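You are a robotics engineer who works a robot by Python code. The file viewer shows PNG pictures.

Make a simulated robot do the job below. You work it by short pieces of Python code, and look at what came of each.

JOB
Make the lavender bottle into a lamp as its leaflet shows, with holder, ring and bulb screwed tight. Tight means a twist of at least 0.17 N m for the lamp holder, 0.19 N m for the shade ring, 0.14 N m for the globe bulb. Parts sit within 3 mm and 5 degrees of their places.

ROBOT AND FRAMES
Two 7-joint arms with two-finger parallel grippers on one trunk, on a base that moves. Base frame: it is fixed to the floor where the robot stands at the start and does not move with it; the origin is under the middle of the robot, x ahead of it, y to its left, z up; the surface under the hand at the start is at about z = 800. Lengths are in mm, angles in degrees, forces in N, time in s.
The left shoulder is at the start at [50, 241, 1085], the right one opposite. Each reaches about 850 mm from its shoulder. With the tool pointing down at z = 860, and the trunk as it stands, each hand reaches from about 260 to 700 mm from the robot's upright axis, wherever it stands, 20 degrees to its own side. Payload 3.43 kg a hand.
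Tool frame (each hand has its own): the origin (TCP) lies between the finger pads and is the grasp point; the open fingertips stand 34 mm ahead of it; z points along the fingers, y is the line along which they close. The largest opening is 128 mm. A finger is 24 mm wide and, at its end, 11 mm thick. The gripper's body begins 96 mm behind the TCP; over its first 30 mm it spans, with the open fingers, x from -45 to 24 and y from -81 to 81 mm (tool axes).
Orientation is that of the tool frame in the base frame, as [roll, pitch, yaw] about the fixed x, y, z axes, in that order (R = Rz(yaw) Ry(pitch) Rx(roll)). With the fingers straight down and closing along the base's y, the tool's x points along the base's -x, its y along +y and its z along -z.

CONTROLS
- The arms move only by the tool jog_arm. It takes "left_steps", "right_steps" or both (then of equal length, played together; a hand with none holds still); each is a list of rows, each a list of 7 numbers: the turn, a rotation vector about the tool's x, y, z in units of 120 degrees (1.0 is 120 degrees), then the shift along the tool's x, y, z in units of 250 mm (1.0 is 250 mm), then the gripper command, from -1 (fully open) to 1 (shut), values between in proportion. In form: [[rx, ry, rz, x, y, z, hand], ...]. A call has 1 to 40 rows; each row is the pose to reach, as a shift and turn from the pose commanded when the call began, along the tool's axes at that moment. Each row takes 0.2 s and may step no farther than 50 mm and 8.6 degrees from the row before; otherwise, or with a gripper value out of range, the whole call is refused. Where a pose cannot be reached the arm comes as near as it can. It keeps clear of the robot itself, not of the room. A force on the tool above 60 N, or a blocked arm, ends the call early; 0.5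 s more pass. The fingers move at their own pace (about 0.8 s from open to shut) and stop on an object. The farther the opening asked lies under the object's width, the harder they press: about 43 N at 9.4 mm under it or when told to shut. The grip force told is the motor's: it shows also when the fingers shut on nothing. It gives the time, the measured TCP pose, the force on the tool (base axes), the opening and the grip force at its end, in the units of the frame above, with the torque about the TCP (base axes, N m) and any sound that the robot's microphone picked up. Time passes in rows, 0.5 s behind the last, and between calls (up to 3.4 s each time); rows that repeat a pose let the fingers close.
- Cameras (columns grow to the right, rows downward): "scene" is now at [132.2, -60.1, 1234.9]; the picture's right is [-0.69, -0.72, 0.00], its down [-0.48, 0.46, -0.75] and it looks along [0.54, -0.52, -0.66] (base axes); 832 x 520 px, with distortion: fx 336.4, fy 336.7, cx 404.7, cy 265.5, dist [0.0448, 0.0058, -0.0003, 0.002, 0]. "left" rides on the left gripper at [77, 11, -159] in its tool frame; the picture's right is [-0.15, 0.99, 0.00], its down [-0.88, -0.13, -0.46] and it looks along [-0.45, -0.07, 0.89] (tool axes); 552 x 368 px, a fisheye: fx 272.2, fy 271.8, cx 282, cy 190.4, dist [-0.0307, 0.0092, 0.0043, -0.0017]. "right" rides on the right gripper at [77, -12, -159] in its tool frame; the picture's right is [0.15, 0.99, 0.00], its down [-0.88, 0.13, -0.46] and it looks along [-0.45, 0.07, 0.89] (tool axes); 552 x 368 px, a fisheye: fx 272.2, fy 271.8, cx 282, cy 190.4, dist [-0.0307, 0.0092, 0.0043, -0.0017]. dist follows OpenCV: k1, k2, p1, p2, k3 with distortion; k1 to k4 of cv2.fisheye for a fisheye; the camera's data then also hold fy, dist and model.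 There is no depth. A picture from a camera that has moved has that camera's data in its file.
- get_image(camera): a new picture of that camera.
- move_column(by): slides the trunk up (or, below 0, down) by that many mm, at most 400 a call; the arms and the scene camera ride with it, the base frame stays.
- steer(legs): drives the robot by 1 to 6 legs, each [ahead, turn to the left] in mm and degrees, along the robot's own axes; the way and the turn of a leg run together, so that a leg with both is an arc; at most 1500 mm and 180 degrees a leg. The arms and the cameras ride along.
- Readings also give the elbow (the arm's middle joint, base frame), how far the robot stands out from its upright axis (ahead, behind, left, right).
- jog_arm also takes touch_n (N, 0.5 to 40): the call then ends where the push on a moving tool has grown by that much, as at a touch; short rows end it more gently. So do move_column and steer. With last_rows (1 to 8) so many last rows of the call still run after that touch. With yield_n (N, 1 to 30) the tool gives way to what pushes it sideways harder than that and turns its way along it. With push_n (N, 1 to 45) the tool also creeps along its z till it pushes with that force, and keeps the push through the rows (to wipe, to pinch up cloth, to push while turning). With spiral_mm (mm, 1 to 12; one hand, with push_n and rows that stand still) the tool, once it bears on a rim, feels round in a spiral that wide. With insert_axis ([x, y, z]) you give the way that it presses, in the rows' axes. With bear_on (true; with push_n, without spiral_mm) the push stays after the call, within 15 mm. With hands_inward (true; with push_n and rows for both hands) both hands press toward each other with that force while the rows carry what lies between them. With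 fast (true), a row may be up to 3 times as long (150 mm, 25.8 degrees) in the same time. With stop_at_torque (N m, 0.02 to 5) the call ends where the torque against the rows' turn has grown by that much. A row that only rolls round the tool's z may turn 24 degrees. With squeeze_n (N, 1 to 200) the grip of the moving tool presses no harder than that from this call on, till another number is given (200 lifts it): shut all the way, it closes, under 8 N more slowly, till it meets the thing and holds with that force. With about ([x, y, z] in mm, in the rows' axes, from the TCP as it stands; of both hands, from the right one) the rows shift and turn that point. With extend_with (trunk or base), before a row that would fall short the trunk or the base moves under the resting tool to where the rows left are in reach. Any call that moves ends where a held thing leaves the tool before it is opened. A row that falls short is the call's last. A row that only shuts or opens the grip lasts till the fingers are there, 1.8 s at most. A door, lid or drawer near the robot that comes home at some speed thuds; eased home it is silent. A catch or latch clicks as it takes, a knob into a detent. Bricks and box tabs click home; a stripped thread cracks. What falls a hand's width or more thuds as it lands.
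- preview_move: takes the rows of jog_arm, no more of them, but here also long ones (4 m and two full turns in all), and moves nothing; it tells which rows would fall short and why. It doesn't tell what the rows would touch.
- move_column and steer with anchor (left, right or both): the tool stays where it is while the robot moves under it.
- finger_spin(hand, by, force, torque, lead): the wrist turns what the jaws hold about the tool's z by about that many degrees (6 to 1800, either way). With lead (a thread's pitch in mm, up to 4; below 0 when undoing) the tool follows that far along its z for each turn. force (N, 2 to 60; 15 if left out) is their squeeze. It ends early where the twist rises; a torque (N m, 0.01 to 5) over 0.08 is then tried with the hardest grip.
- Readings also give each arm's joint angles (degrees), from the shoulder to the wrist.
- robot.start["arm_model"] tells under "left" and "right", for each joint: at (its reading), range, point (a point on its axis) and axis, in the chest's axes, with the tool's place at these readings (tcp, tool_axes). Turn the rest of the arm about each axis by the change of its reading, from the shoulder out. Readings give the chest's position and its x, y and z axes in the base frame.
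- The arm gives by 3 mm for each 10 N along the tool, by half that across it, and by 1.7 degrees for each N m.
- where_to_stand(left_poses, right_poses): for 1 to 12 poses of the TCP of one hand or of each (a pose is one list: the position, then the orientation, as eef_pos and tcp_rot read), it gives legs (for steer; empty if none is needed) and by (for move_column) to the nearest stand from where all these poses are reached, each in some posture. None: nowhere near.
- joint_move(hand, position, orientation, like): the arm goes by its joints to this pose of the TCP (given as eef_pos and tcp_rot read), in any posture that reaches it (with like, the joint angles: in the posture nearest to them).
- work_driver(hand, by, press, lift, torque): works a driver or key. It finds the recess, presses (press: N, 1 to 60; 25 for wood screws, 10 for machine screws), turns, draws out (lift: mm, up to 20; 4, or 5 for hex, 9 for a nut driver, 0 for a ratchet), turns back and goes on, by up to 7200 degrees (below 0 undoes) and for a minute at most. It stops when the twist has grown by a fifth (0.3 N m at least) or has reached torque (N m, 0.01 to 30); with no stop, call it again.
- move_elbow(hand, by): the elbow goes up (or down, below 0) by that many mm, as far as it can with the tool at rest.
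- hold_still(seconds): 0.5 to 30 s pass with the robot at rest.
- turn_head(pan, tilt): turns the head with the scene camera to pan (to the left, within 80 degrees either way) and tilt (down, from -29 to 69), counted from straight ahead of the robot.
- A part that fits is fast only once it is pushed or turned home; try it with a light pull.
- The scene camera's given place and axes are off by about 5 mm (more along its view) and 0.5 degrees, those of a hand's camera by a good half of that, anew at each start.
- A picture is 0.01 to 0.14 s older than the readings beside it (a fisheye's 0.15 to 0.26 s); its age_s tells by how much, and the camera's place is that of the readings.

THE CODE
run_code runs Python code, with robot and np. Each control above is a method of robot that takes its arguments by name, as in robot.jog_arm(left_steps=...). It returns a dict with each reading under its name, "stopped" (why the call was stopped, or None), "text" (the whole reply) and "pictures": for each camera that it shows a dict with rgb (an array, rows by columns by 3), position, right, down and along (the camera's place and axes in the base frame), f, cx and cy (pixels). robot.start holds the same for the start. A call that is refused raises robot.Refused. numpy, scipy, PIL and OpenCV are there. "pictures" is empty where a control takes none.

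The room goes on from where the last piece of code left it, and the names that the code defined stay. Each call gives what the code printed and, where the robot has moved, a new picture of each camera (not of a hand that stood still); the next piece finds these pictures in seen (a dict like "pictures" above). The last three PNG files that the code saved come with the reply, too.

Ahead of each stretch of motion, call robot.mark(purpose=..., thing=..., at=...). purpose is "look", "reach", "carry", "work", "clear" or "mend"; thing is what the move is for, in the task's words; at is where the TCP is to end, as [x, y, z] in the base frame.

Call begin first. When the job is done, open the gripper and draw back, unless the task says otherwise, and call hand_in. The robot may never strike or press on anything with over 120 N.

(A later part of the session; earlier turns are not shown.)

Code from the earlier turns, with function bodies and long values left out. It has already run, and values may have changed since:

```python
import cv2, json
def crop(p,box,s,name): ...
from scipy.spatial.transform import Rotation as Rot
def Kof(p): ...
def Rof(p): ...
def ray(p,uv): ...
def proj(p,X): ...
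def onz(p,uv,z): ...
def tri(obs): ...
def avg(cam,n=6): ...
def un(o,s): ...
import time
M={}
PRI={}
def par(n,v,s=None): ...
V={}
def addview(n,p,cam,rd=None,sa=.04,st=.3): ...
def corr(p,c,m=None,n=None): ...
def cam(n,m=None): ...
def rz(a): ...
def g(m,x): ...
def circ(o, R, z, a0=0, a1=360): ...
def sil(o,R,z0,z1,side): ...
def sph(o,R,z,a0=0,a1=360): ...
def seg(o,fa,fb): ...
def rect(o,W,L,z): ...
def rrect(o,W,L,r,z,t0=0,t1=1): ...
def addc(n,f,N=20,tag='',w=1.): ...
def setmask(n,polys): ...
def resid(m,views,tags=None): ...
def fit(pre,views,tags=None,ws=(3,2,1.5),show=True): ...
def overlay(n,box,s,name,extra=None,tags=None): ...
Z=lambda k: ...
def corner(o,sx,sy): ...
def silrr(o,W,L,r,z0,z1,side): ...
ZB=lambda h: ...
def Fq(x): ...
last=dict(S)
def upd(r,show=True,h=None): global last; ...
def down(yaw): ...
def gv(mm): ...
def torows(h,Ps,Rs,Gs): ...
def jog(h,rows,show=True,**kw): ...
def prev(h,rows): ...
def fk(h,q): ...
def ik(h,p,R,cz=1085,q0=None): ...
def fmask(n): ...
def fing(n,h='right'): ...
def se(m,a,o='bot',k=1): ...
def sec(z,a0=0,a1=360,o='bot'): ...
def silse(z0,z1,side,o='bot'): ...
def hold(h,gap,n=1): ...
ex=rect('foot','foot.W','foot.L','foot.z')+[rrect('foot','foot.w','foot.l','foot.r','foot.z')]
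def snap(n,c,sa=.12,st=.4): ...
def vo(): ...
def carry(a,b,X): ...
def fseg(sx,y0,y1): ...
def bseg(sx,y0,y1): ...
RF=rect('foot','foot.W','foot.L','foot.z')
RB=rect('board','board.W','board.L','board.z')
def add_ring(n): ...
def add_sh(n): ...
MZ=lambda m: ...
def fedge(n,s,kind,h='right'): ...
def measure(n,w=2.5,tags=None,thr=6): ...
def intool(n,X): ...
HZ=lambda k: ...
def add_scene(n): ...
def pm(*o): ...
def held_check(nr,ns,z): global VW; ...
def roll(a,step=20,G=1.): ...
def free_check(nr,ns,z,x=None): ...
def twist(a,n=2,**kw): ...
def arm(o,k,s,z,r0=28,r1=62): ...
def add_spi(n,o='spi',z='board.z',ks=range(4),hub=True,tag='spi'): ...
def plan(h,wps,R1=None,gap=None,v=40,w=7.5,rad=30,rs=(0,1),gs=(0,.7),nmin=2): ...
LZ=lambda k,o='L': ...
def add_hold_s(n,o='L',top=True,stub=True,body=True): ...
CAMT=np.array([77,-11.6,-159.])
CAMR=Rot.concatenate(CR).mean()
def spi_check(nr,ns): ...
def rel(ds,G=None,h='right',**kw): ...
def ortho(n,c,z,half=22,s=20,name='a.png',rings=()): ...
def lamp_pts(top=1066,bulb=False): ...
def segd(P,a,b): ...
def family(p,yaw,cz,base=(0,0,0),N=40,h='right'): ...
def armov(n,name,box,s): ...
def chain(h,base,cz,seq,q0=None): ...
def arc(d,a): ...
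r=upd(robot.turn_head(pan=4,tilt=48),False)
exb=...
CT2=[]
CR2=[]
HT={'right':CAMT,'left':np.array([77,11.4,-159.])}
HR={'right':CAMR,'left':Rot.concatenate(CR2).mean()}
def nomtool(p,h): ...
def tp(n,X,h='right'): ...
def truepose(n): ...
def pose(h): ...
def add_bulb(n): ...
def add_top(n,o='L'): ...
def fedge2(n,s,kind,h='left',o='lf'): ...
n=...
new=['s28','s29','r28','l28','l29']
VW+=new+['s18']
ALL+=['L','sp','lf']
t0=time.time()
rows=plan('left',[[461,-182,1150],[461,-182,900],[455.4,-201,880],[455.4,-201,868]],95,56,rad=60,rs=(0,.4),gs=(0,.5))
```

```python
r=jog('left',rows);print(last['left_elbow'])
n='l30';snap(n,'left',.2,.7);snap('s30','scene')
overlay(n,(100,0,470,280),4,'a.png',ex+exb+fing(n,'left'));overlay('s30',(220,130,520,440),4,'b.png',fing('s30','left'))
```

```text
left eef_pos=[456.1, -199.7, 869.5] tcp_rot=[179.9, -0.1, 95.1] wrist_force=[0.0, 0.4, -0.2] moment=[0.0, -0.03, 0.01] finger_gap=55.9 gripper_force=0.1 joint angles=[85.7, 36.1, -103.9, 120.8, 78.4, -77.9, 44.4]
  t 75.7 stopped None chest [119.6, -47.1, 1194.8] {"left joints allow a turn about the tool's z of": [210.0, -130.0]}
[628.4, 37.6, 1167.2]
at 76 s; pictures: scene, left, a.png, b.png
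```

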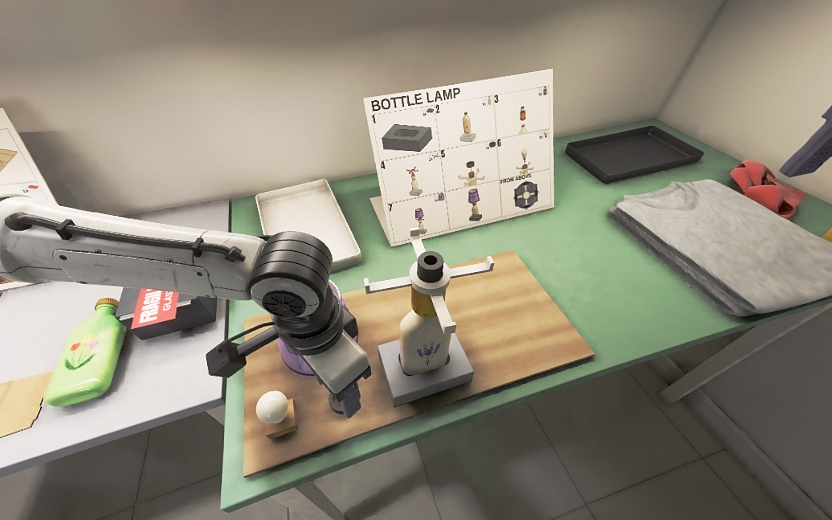

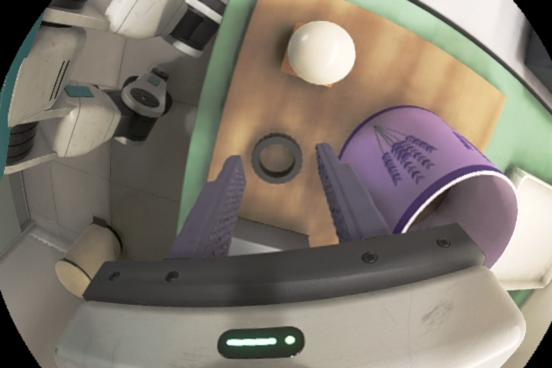

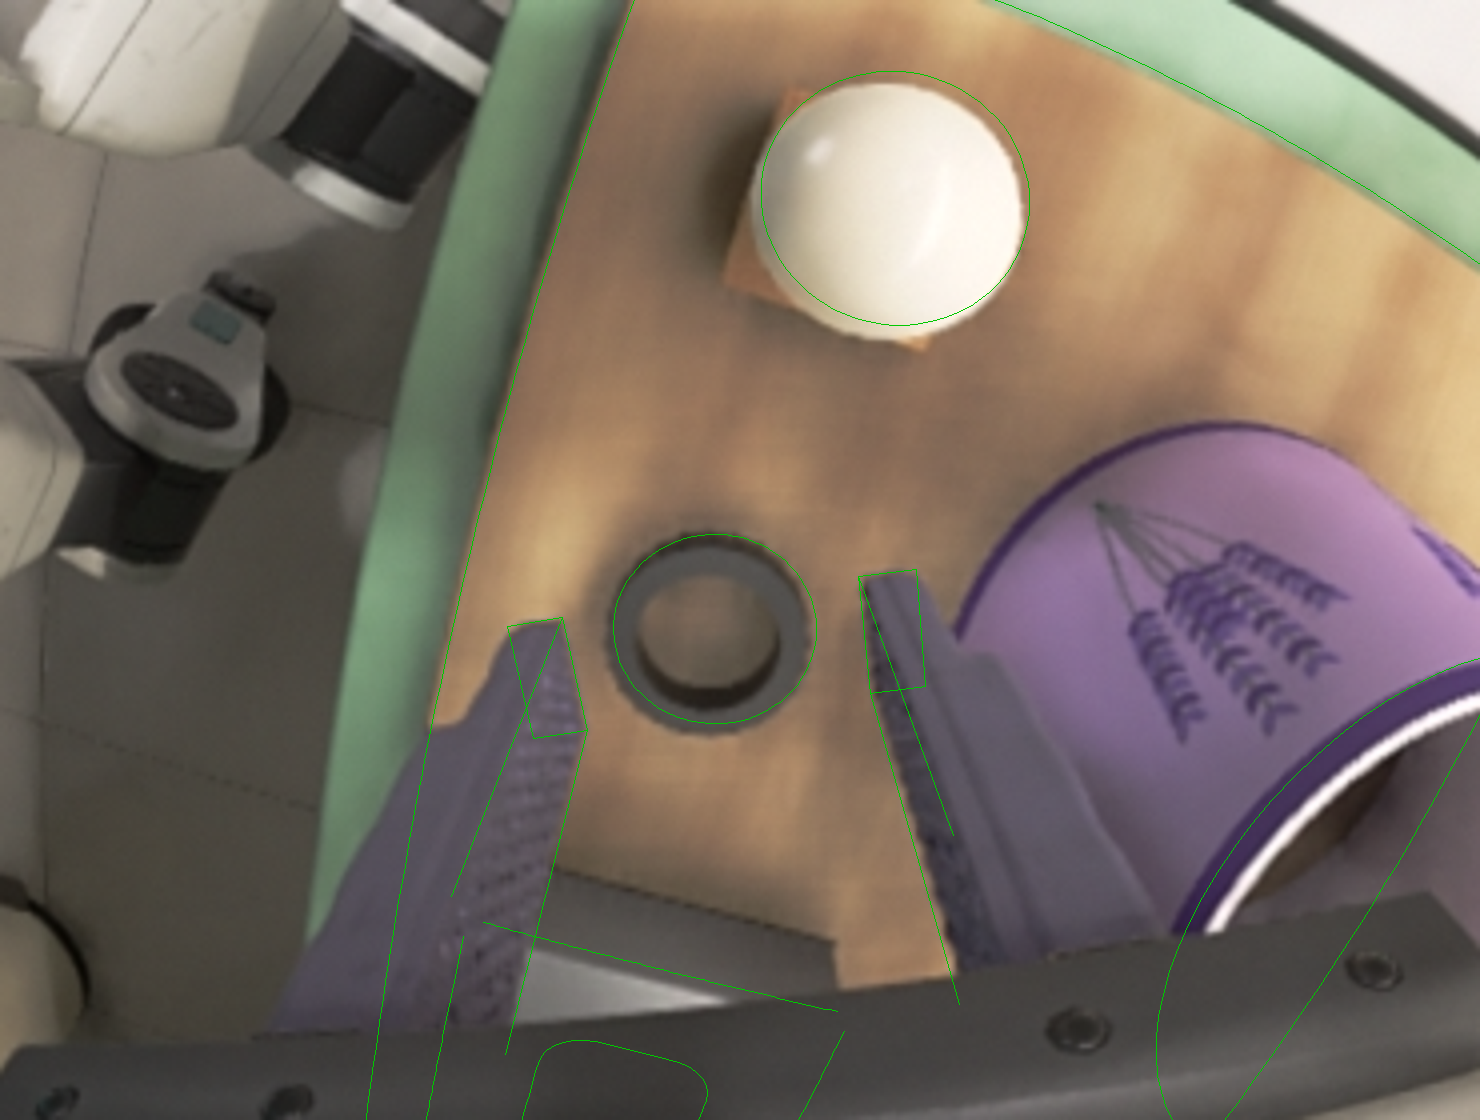

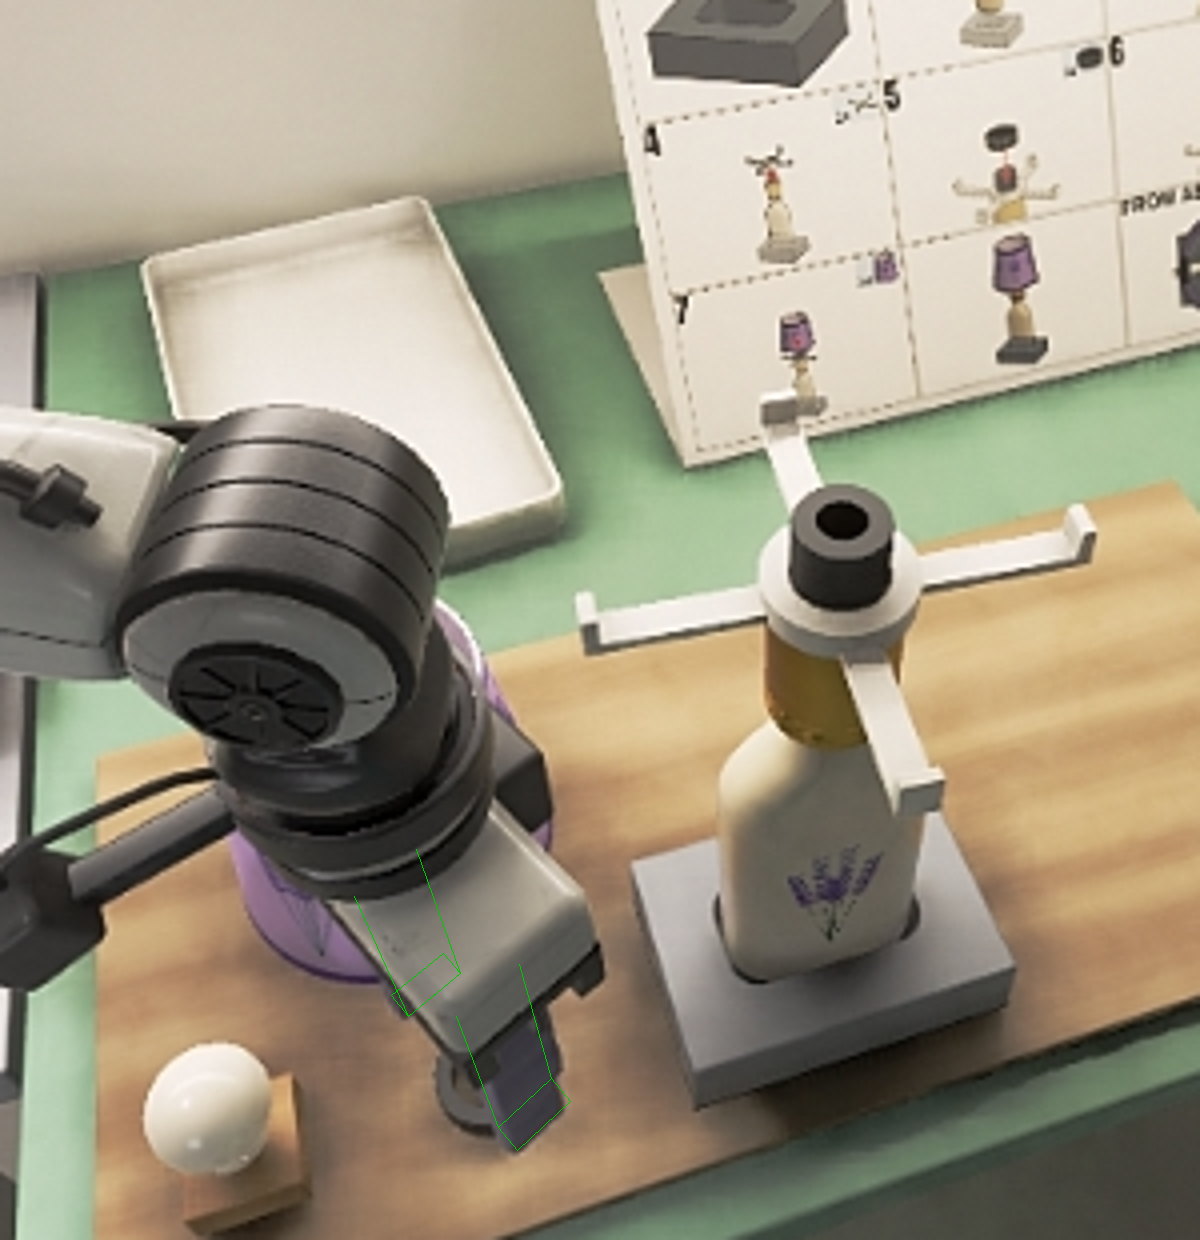

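```python
def settle(): upd(robot.hold_still(seconds=.5),False)
def fmask(n):
    v=V[n]; h=v['cam']; gp=v['rd'][h+'_finger_gap']/2
    P=[[(0,368),(70,270),(100,232),(200,250),(300,262),(465,268),(552,368)]] if h=='right' else [[(40,368),(100,260),(250,252),(360,238),(460,220),(500,255),(552,368)]]
    for s in (1,-1):
        pts=[[x,s*(gp+y),z] for x in(-12.5,12.5) for y,z in [(0,34),(11,34),(18,5),(0,-96),(22,-96)]]
        P.append(cv2.convexHull(proj(cam(n),tp(n,pts,h)).astype(np.float32)).reshape(-1,2))
    setmask(n,P)
settle();n='l31';snap(n,'left',.15,.7)
add_ring(n);addc(n,circ('ring','ring.Ri',Z('ring.h'),120,240),8,'ring');addc(n,sph('bulb','bulb.R','bulb.z'),30,'bulb');addc(n,[RB[2],bseg(-1,120,280)],16,'board');addc(n,circ('sh','sh.Rb','board.z',-60,40),20,'sh');addc(n,circ('sh',lambda m:m['sh.Rt']-2,Z('sh.h'),-60,20),16,'sh')
addc(n,[fedge2(n,s,'in') for s in (1,-1)],8,'fin');addc(n,[fedge2(n,s,'tip') for s in (1,-1)],3,'fin')
LV=['l0','l28','l29','l31'];SV=['s0','s28','s29','r28','r11','r17','r7','r5','r1']
fit(['left','lf','ring','bulb']+LV,LV+SV,ws=(3,1.5))
print(intool(n,[M['ring.x'],M['ring.y'],M['board.z']]),truepose(n)[0],pose('left')[0],truepose(n)[1].as_euler('xyz',degrees=True))
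overlay(n,(180,0,470,280),5,'a.png',fing(n,'left'))
```

```text
cost 164.3 n 3290 | left.r0=0.02±0.10, left.t0=1.64±0.40, left.r1=0.17±0.09, left.t1=1.92±0.46, left.r2=-0.13±0.09, left.t2=1.45±0.45, ring.x=455.29±0.13, ring.y=-201.08±0.13, ring.Ro=20.81±0.11, ring.Ri=14.77±0.14, ring.h=12.67±0.37, bulb.x=487.62±0.21, bulb.y=-116.46±0.13, bulb.z=859.11±0.47, bulb.R=20.26±0.11, lf.c=0.25±0.26, lf.dy=0.32±0.18, lf.dx=12.48±0.33, lf.z=34.06±0.38
[-3.14 -2.57 62.25] [ 457.47 -197.78  867.2 ] [ 456.21 -199.52  868.3 ] [179.91  -0.04  95.08]
at 76 s; pictures: scene, a.png
```

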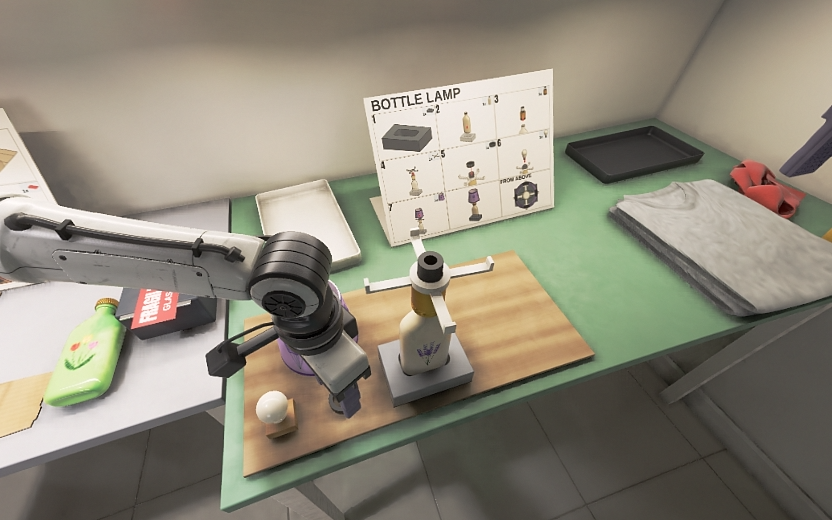

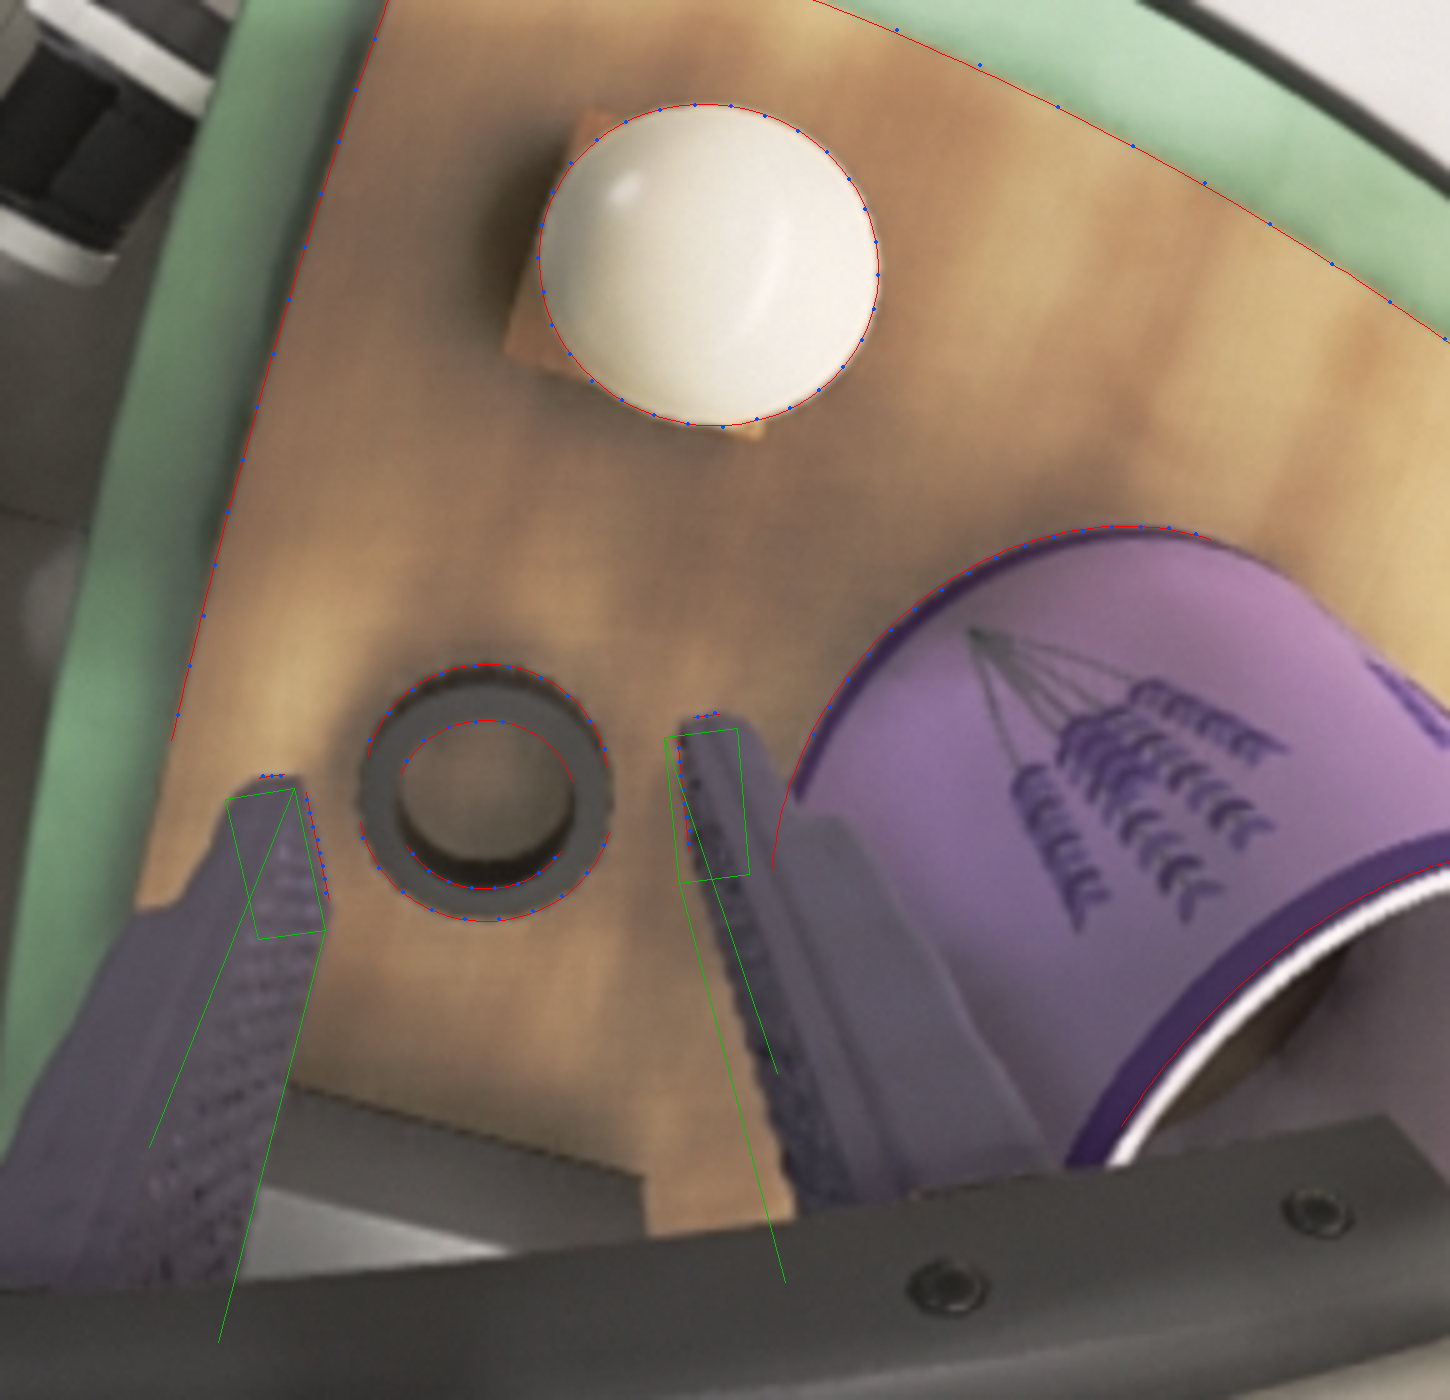

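```python
p0,R0=pose('left');pt,_=truepose('l31');tgt=p0+np.array([M['ring.x'],M['ring.y'],M['board.z']+37.5])-pt;print(tgt)
r=jog('left',plan('left',[[*tgt[:2],860],tgt],95,52,v=6,rad=4),touch_n=3)
settle();n='l32';snap(n,'left',.15,1)
add_ring(n);addc(n,circ('ring','ring.Ri',Z('ring.h'),120,240),8,'ring');addc(n,sph('bulb','bulb.R','bulb.z'),30,'bulb');addc(n,[RB[2],bseg(-1,120,280)],16,'board');addc(n,circ('sh','sh.Rb','board.z',-60,40),20,'sh')
fit([n],[n],ws=(4,2,1.5));t=intool(n,[M['ring.x'],M['ring.y'],M['board.z']]);print(t,truepose(n)[0],pose('left')[0])
overlay(n,(180,0,470,280),4,'a.png')
```

```text
[ 454.03 -202.83  843.54]
left eef_pos=[455.5, -203.6, 842.9] tcp_rot=[179.9, 0.0, 95.1] wrist_force=[-0.6, -0.5, 1.4] moment=[-0.06, 0.03, 0.06] finger_gap=53.1 gripper_force=0.0 joint angles=[82.7, 34.4, -105.3, 118.2, 75.1, -76.0, 44.5]
  t 78.0 stopped None chest [119.5, -47.0, 1194.8] {"left joints allow a turn about the tool's z of": [220.0, -130.0]}
cost 11.1 n 108 | 
[ 2.1  -0.1  37.09] [ 455.54 -203.22  842.03] [ 453.04 -205.81  842.25]
at 79 s; pictures: scene, left, a.png
```

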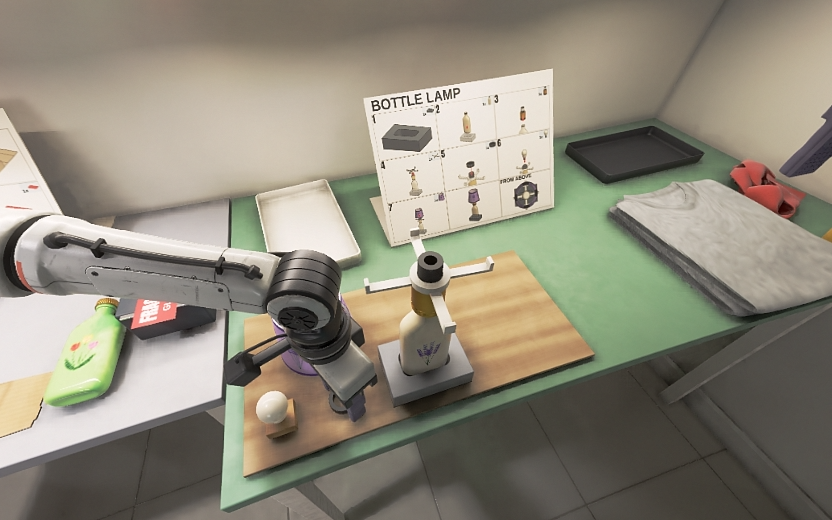

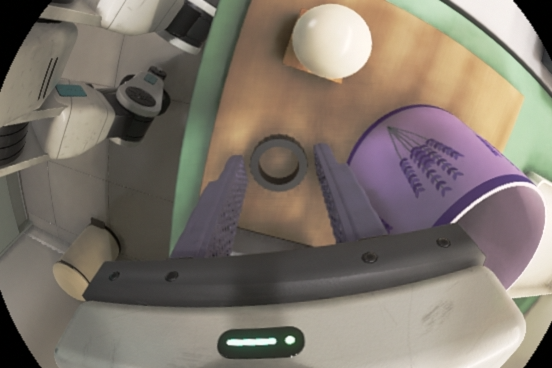

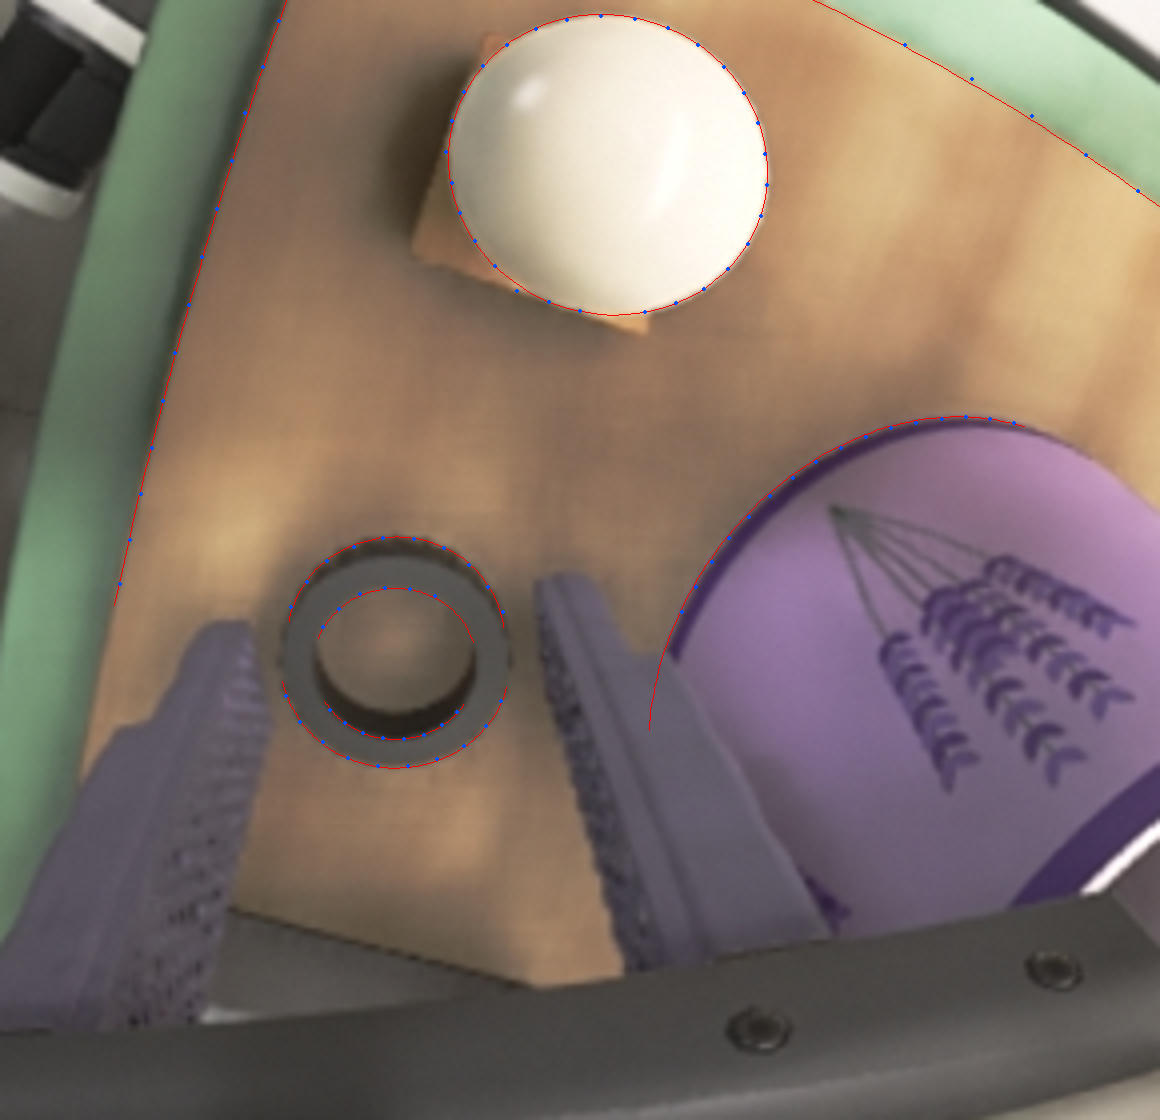

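```python
r=jog('left',[[0,0,0,1.7/250,0,0,gv(48)],[0,0,0,1.7/250,0,0,1]],squeeze_n=15)
robot.mark(purpose='carry',thing='shade ring',at=[416.8,-330.3,1090])
rows=plan('left',[[454,-203,885],[461,-184,905],[461,-184,1130],[416,-331.3,1138],[416,-331.3,1109]],213,rad=50,rs=(.3,.97),w=8.2)
prev('left',rows)
if 37<last['left_finger_gap']<44: r=jog('left',rows)
settle();n='l33';snap(n,'left',.15,1);snap('s33','scene',.15,1)
overlay(n,(100,0,470,280),4,'a.png',ex+exb);overlay('s33',(340,170,520,360),6,'b.png',fing('s33','left'))
```

```text
left eef_pos=[454.5, -202.5, 843.2] tcp_rot=[180.0, 0.0, 95.0] wrist_force=[-0.5, -0.1, 0.3] moment=[-0.03, 0.01, -0.01] finger_gap=40.9 gripper_force=12.5 joint angles=[82.7, 34.7, -105.4, 118.6, 75.1, -76.0, 44.6]
  t 80.0 stopped None chest [119.6, -47.1, 1194.8] {"left joints allow a turn about the tool's z of": [220.0, -130.0]}
21 rows: every row is in reach
left eef_pos=[416.5, -334.3, 1108.2] tcp_rot=[-179.9, 0.1, -146.8] wrist_force=[0.1, 0.6, 0.0] moment=[0.01, 0.04, 0.02] finger_gap=40.9 gripper_force=12.1 joint angles=[118.1, 10.5, -97.3, 88.9, 117.5, -89.1, 152.5]
  t 84.6 stopped None chest [121.9, -47.6, 1197.3] {"left joints allow a turn about the tool's z of": [330.0, -50.0]}
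at 85 s; pictures: scene, left, a.png, b.png
```

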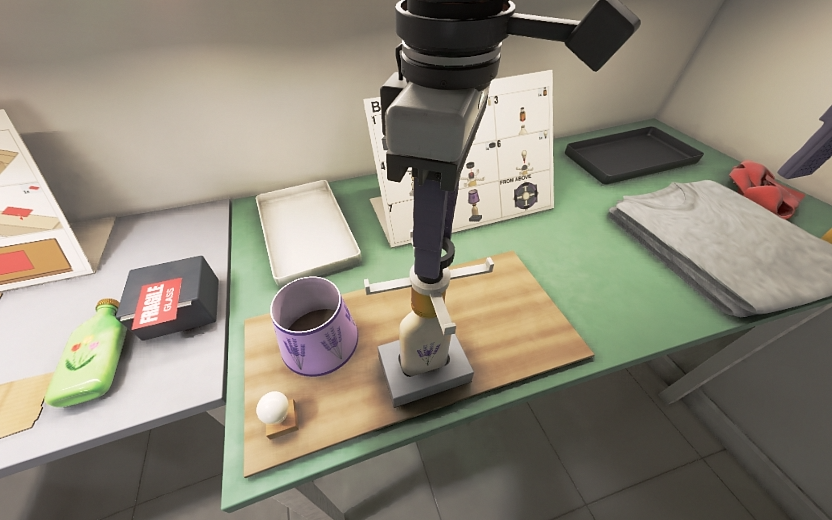

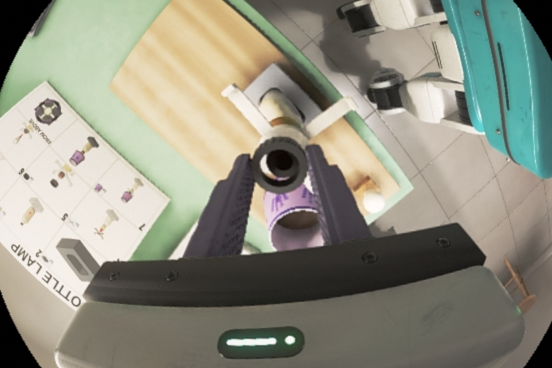

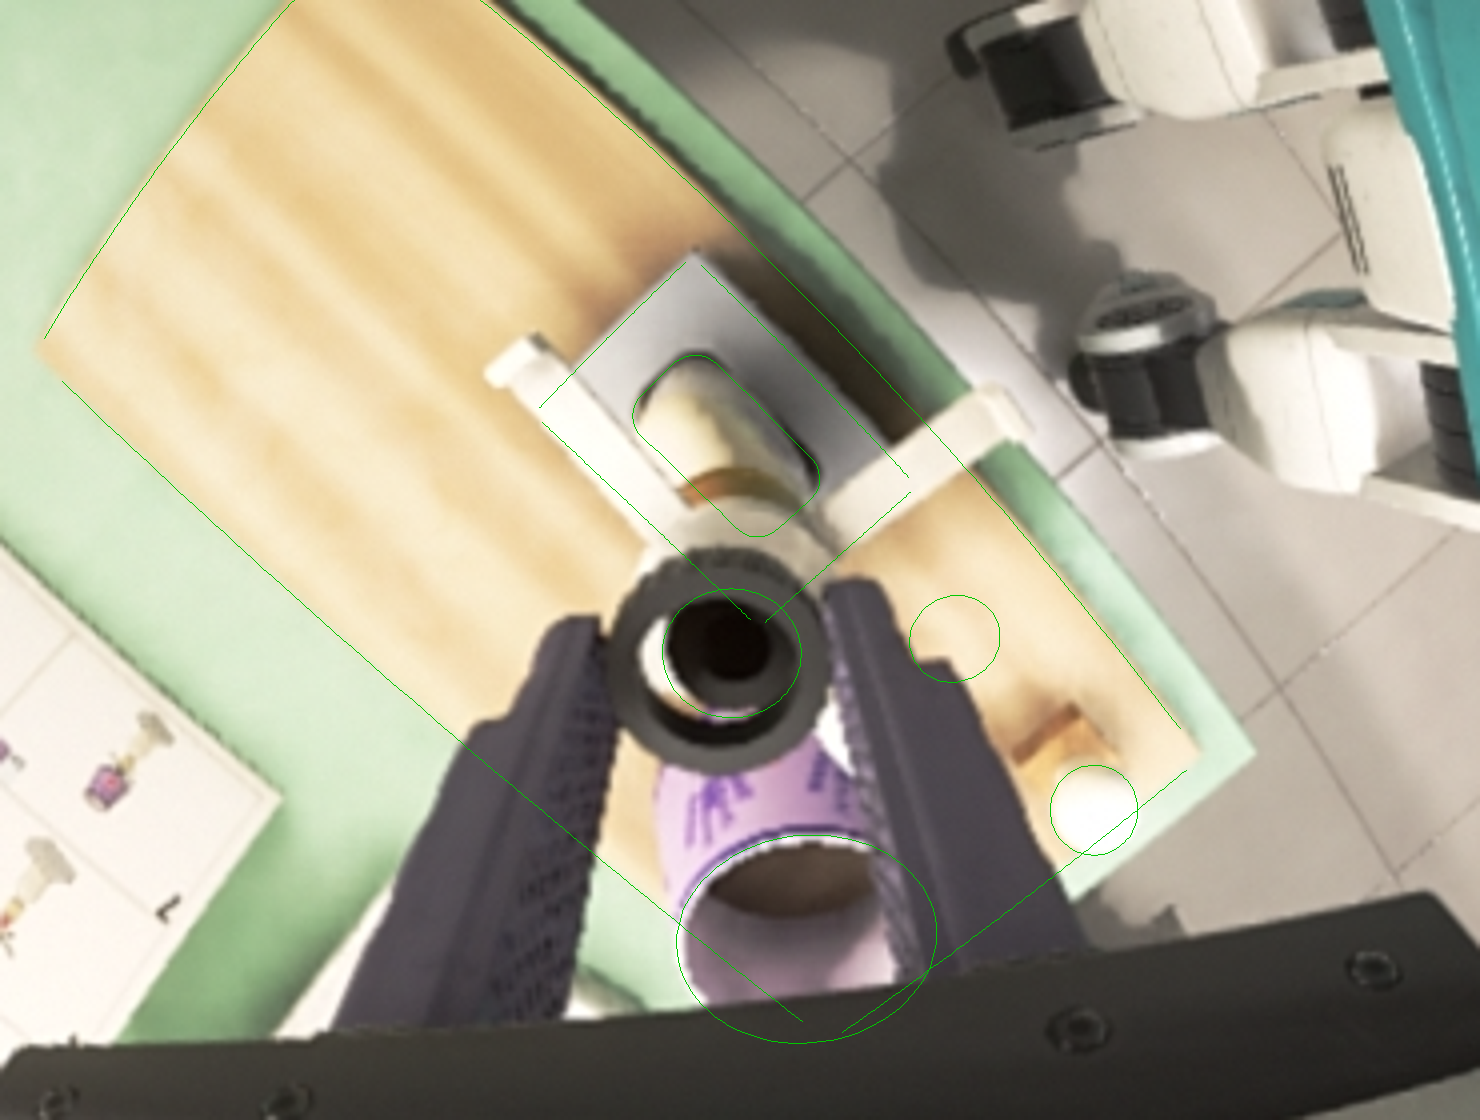

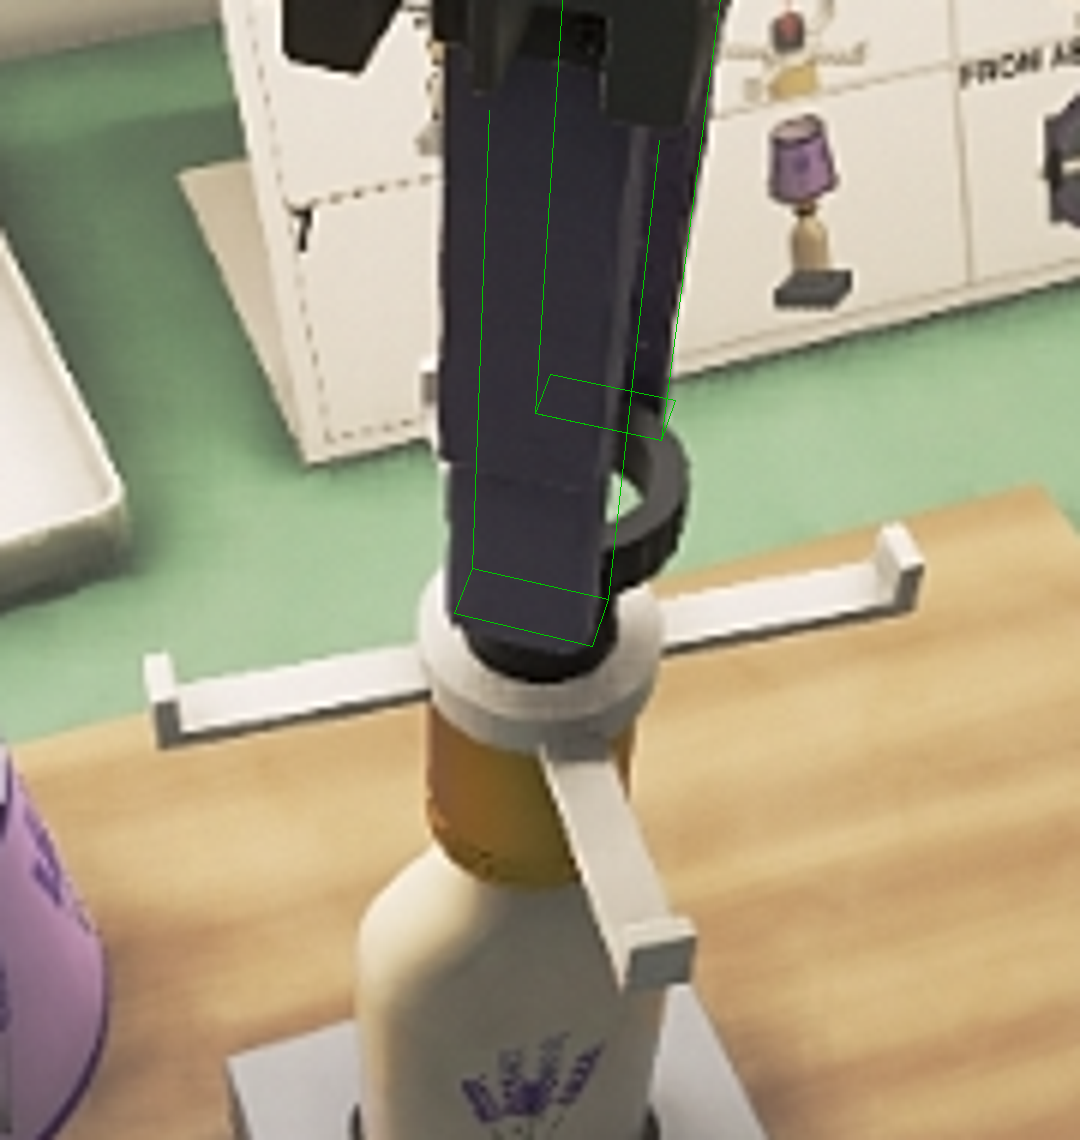

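```python
def add_left_static(n):
    addc(n,[RB[0],bseg(-1,-280,-100),bseg(1,-280,-80),bseg(-1,130,280)],14,'board');addc(n,[RF[3]],12,'foot');add_spi(n,'sp','sp.z',[1,2],False,'sp')
def ring_check(n,bulb=True):
    o='h'+n;X=tp(n,[1.5,0,37],'left');par(o+'.x',X[0]);par(o+'.y',X[1]);par(o+'.z',X[2],.8)
    add_left_static(n)
    if bulb: add_bulb(n)
    addc(n,circ('L','hold.r',LZ('hold.h2')),16,'L');addc(n,circ('L','hold.R1',LZ(.7),-30,50),10,'L')
    addc(n,circ(o,'ring.Ro',o+'.z',-60,60),14,'hr');addc(n,circ(o,'ring.Ro',LZ('ring.h',o),125,235),14,'hr');addc(n,circ(o,'ring.Ri',LZ('ring.h',o),110,250),12,'hr')
    fit([o,n],[n],ws=(3,2,1.5));d=np.array([M['L.x']-M[o+'.x'],M['L.y']-M[o+'.y'],M['L.z']+M['hold.h2']-M[o+'.z']])
    print('to go',d,'in tool',intool(n,[M[o+'.x'],M[o+'.y'],M[o+'.z']]),truepose(n)[0],truepose(n)[1].as_euler('xyz',degrees=True));return d
d=ring_check('l33')
overlay('l33',(210,70,370,210),8,'a.png',[circ('L','hold.R2',LZ('hold.h2')),circ('hl33','ring.Ri','hl33.z')])
```

```text
cost 10.6 n 151 | hl33.x=416.07±0.38, hl33.y=-333.80±0.34, hl33.z=1071.44±0.69
to go [ 0.68  3.55 -5.75] in tool [ 0.55  0.38 36.67] [ 416.65 -333.93 1108.11] [ 179.93    0.22 -146.85]
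at 85 s; pictures: a.png
```

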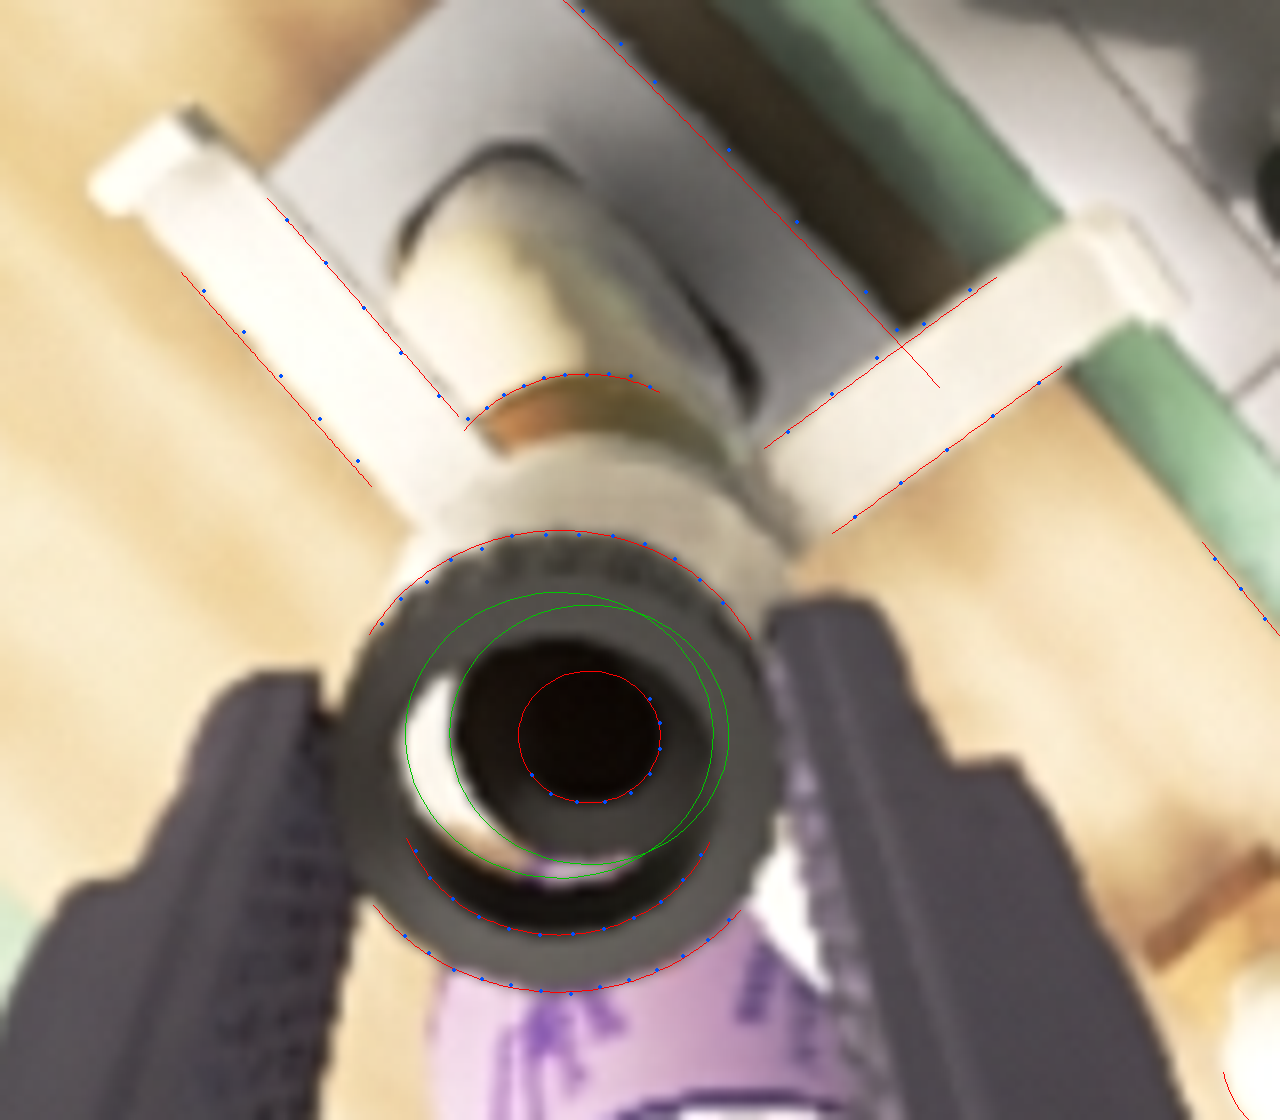

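```python
r=rel([[.6,3.1,-.5],[.6,3.1,-2.5],[.6,3.1,-4.3]],h='left')
settle();n='l34';snap(n,'left',.15,1);d=ring_check(n)
overlay(n,(210,70,370,210),6,'a.png',[circ('L','hold.R2',LZ('hold.h2')),circ('h'+n,'ring.Ri','h'+n+'.z')])
zt=M['L.z']+M['hold.h2'];ortho(n,[M['L.x'],M['L.y']],zt,22,16,'b.png',[7,13.8,15]);
```

```text
left eef_pos=[417.4, -331.0, 1104.3] tcp_rot=[180.0, 0.2, -146.9] wrist_force=[1.0, -0.3, -0.6] moment=[-0.01, -0.01, 0.04] finger_gap=40.9 gripper_force=11.7 joint angles=[117.8, 11.3, -97.5, 90.2, 117.2, -88.6, 152.8]
  t 86.1 stopped None chest [121.9, -47.8, 1197.3] {"left joints allow a turn about the tool's z of": [330.0, -50.0]}
cost 14.9 n 150 | hl34.x=417.48±0.43, hl34.y=-330.59±0.36, hl34.z=1068.24±0.72
to go [-0.73  0.35 -2.55] in tool [ 0.82  0.4  36.21] [ 418.27 -330.57 1104.46] [ 179.99    0.25 -146.88]
at 87 s; pictures: scene, left, a.png, b.png
```

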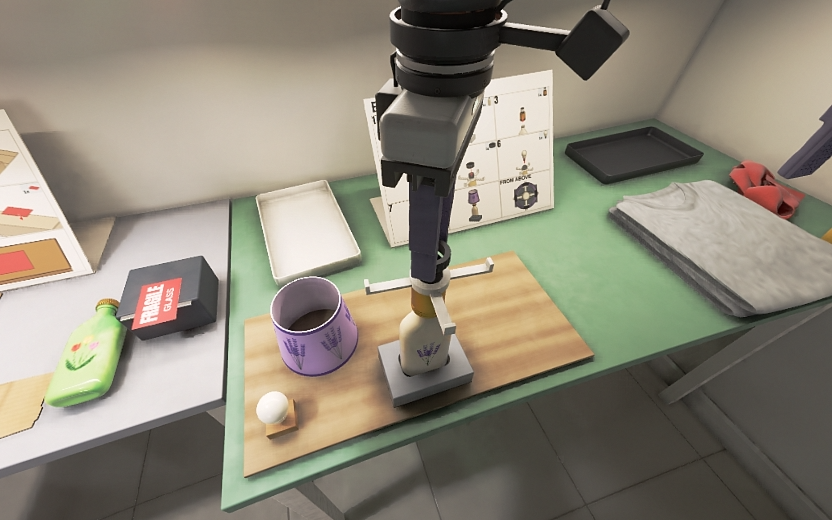

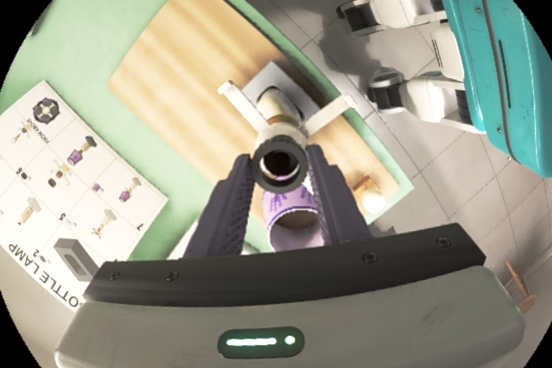

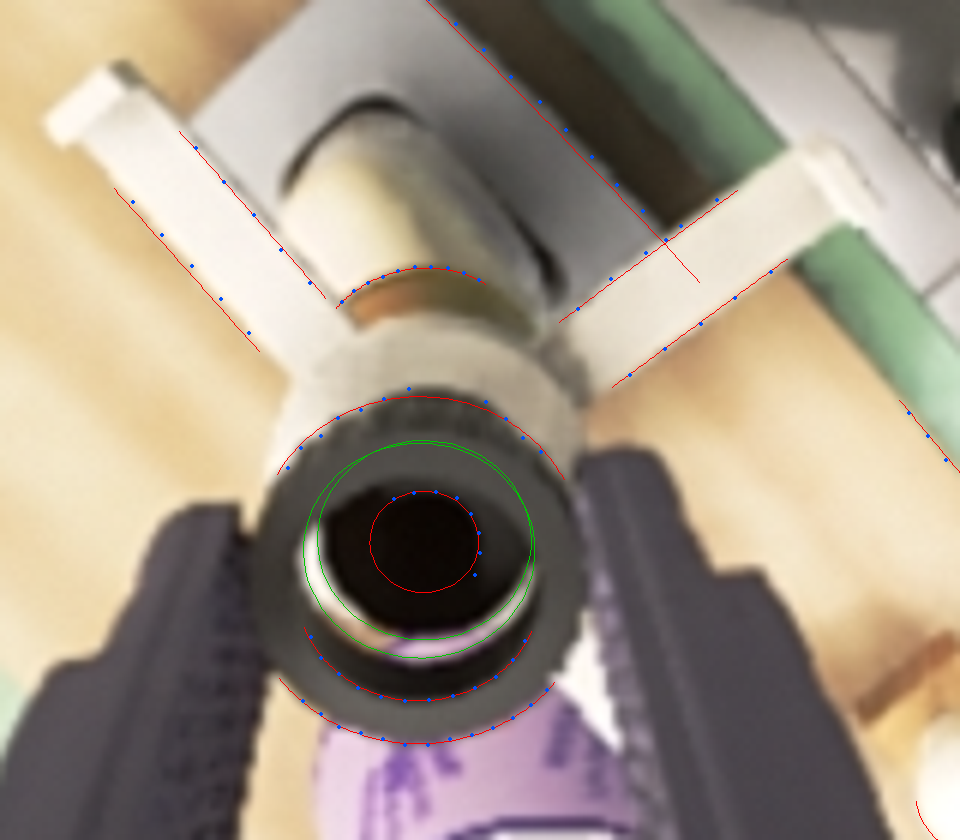

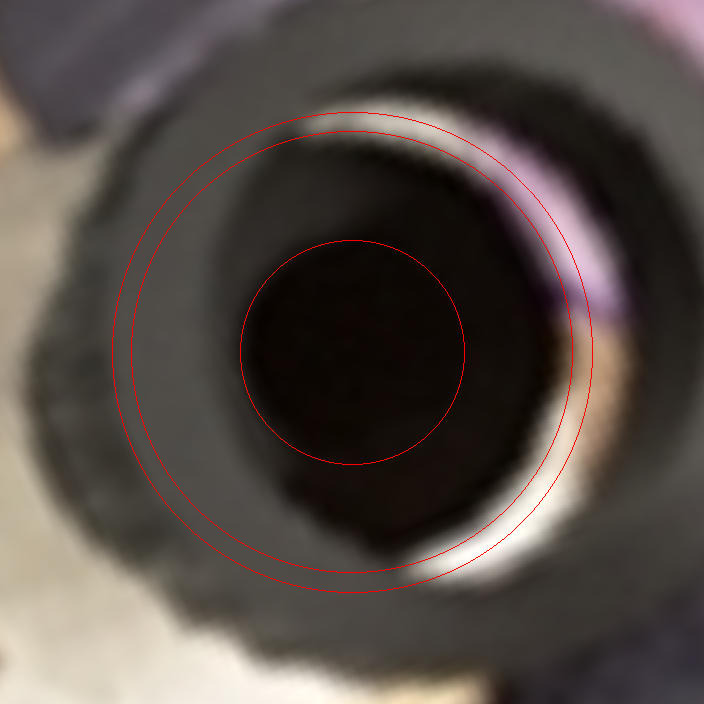

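```python
r=rel([[-.6,.2,-z] for z in (1.5,3.5,6,9,12,15,17,19,21,23)],h='left',touch_n=3)
settle();n='l35';snap(n,'left',.15,1);snap('s35','scene',.15,1);d=ring_check(n)
overlay(n,(210,70,370,210),6,'a.png',[circ('L','hold.R2',LZ('hold.h2'))]);overlay('s35',(340,170,520,360),5,'b.png')
```

```text
left eef_pos=[415.9, -331.5, 1087.1] tcp_rot=[180.0, 0.1, -146.9] wrist_force=[-0.4, 0.9, 0.4] moment=[-0.01, -0.04, 0.05] finger_gap=40.9 gripper_force=12.2 joint angles=[117.1, 11.2, -99.3, 91.8, 116.5, -86.1, 153.5]
  t 88.7 stopped stopped in row 8 (left hand): the force on the tool changed by as much as was asked; the commanded pose now lies on the row's line, as far along as the tool got chest [120.7, -47.3, 1198.2] {"left joints allow a turn about the tool's z of": [330.0, -50.0], 'stopped in row 8 (left hand)': "the force on the tool changed by as much as was asked; the commanded pose now lies on the row's line, as far along as the tool got"}
cost 17.7 n 159 | hl35.x=416.84±0.38, hl35.y=-329.65±0.33, hl35.z=1051.02±0.70
to go [-0.09 -0.59 14.67] in tool [ 0.17  0.63 37.14] [ 417.16 -330.21 1088.16] [ 179.99    0.3  -146.94]
at 89 s; pictures: scene, left, a.png, b.png
```

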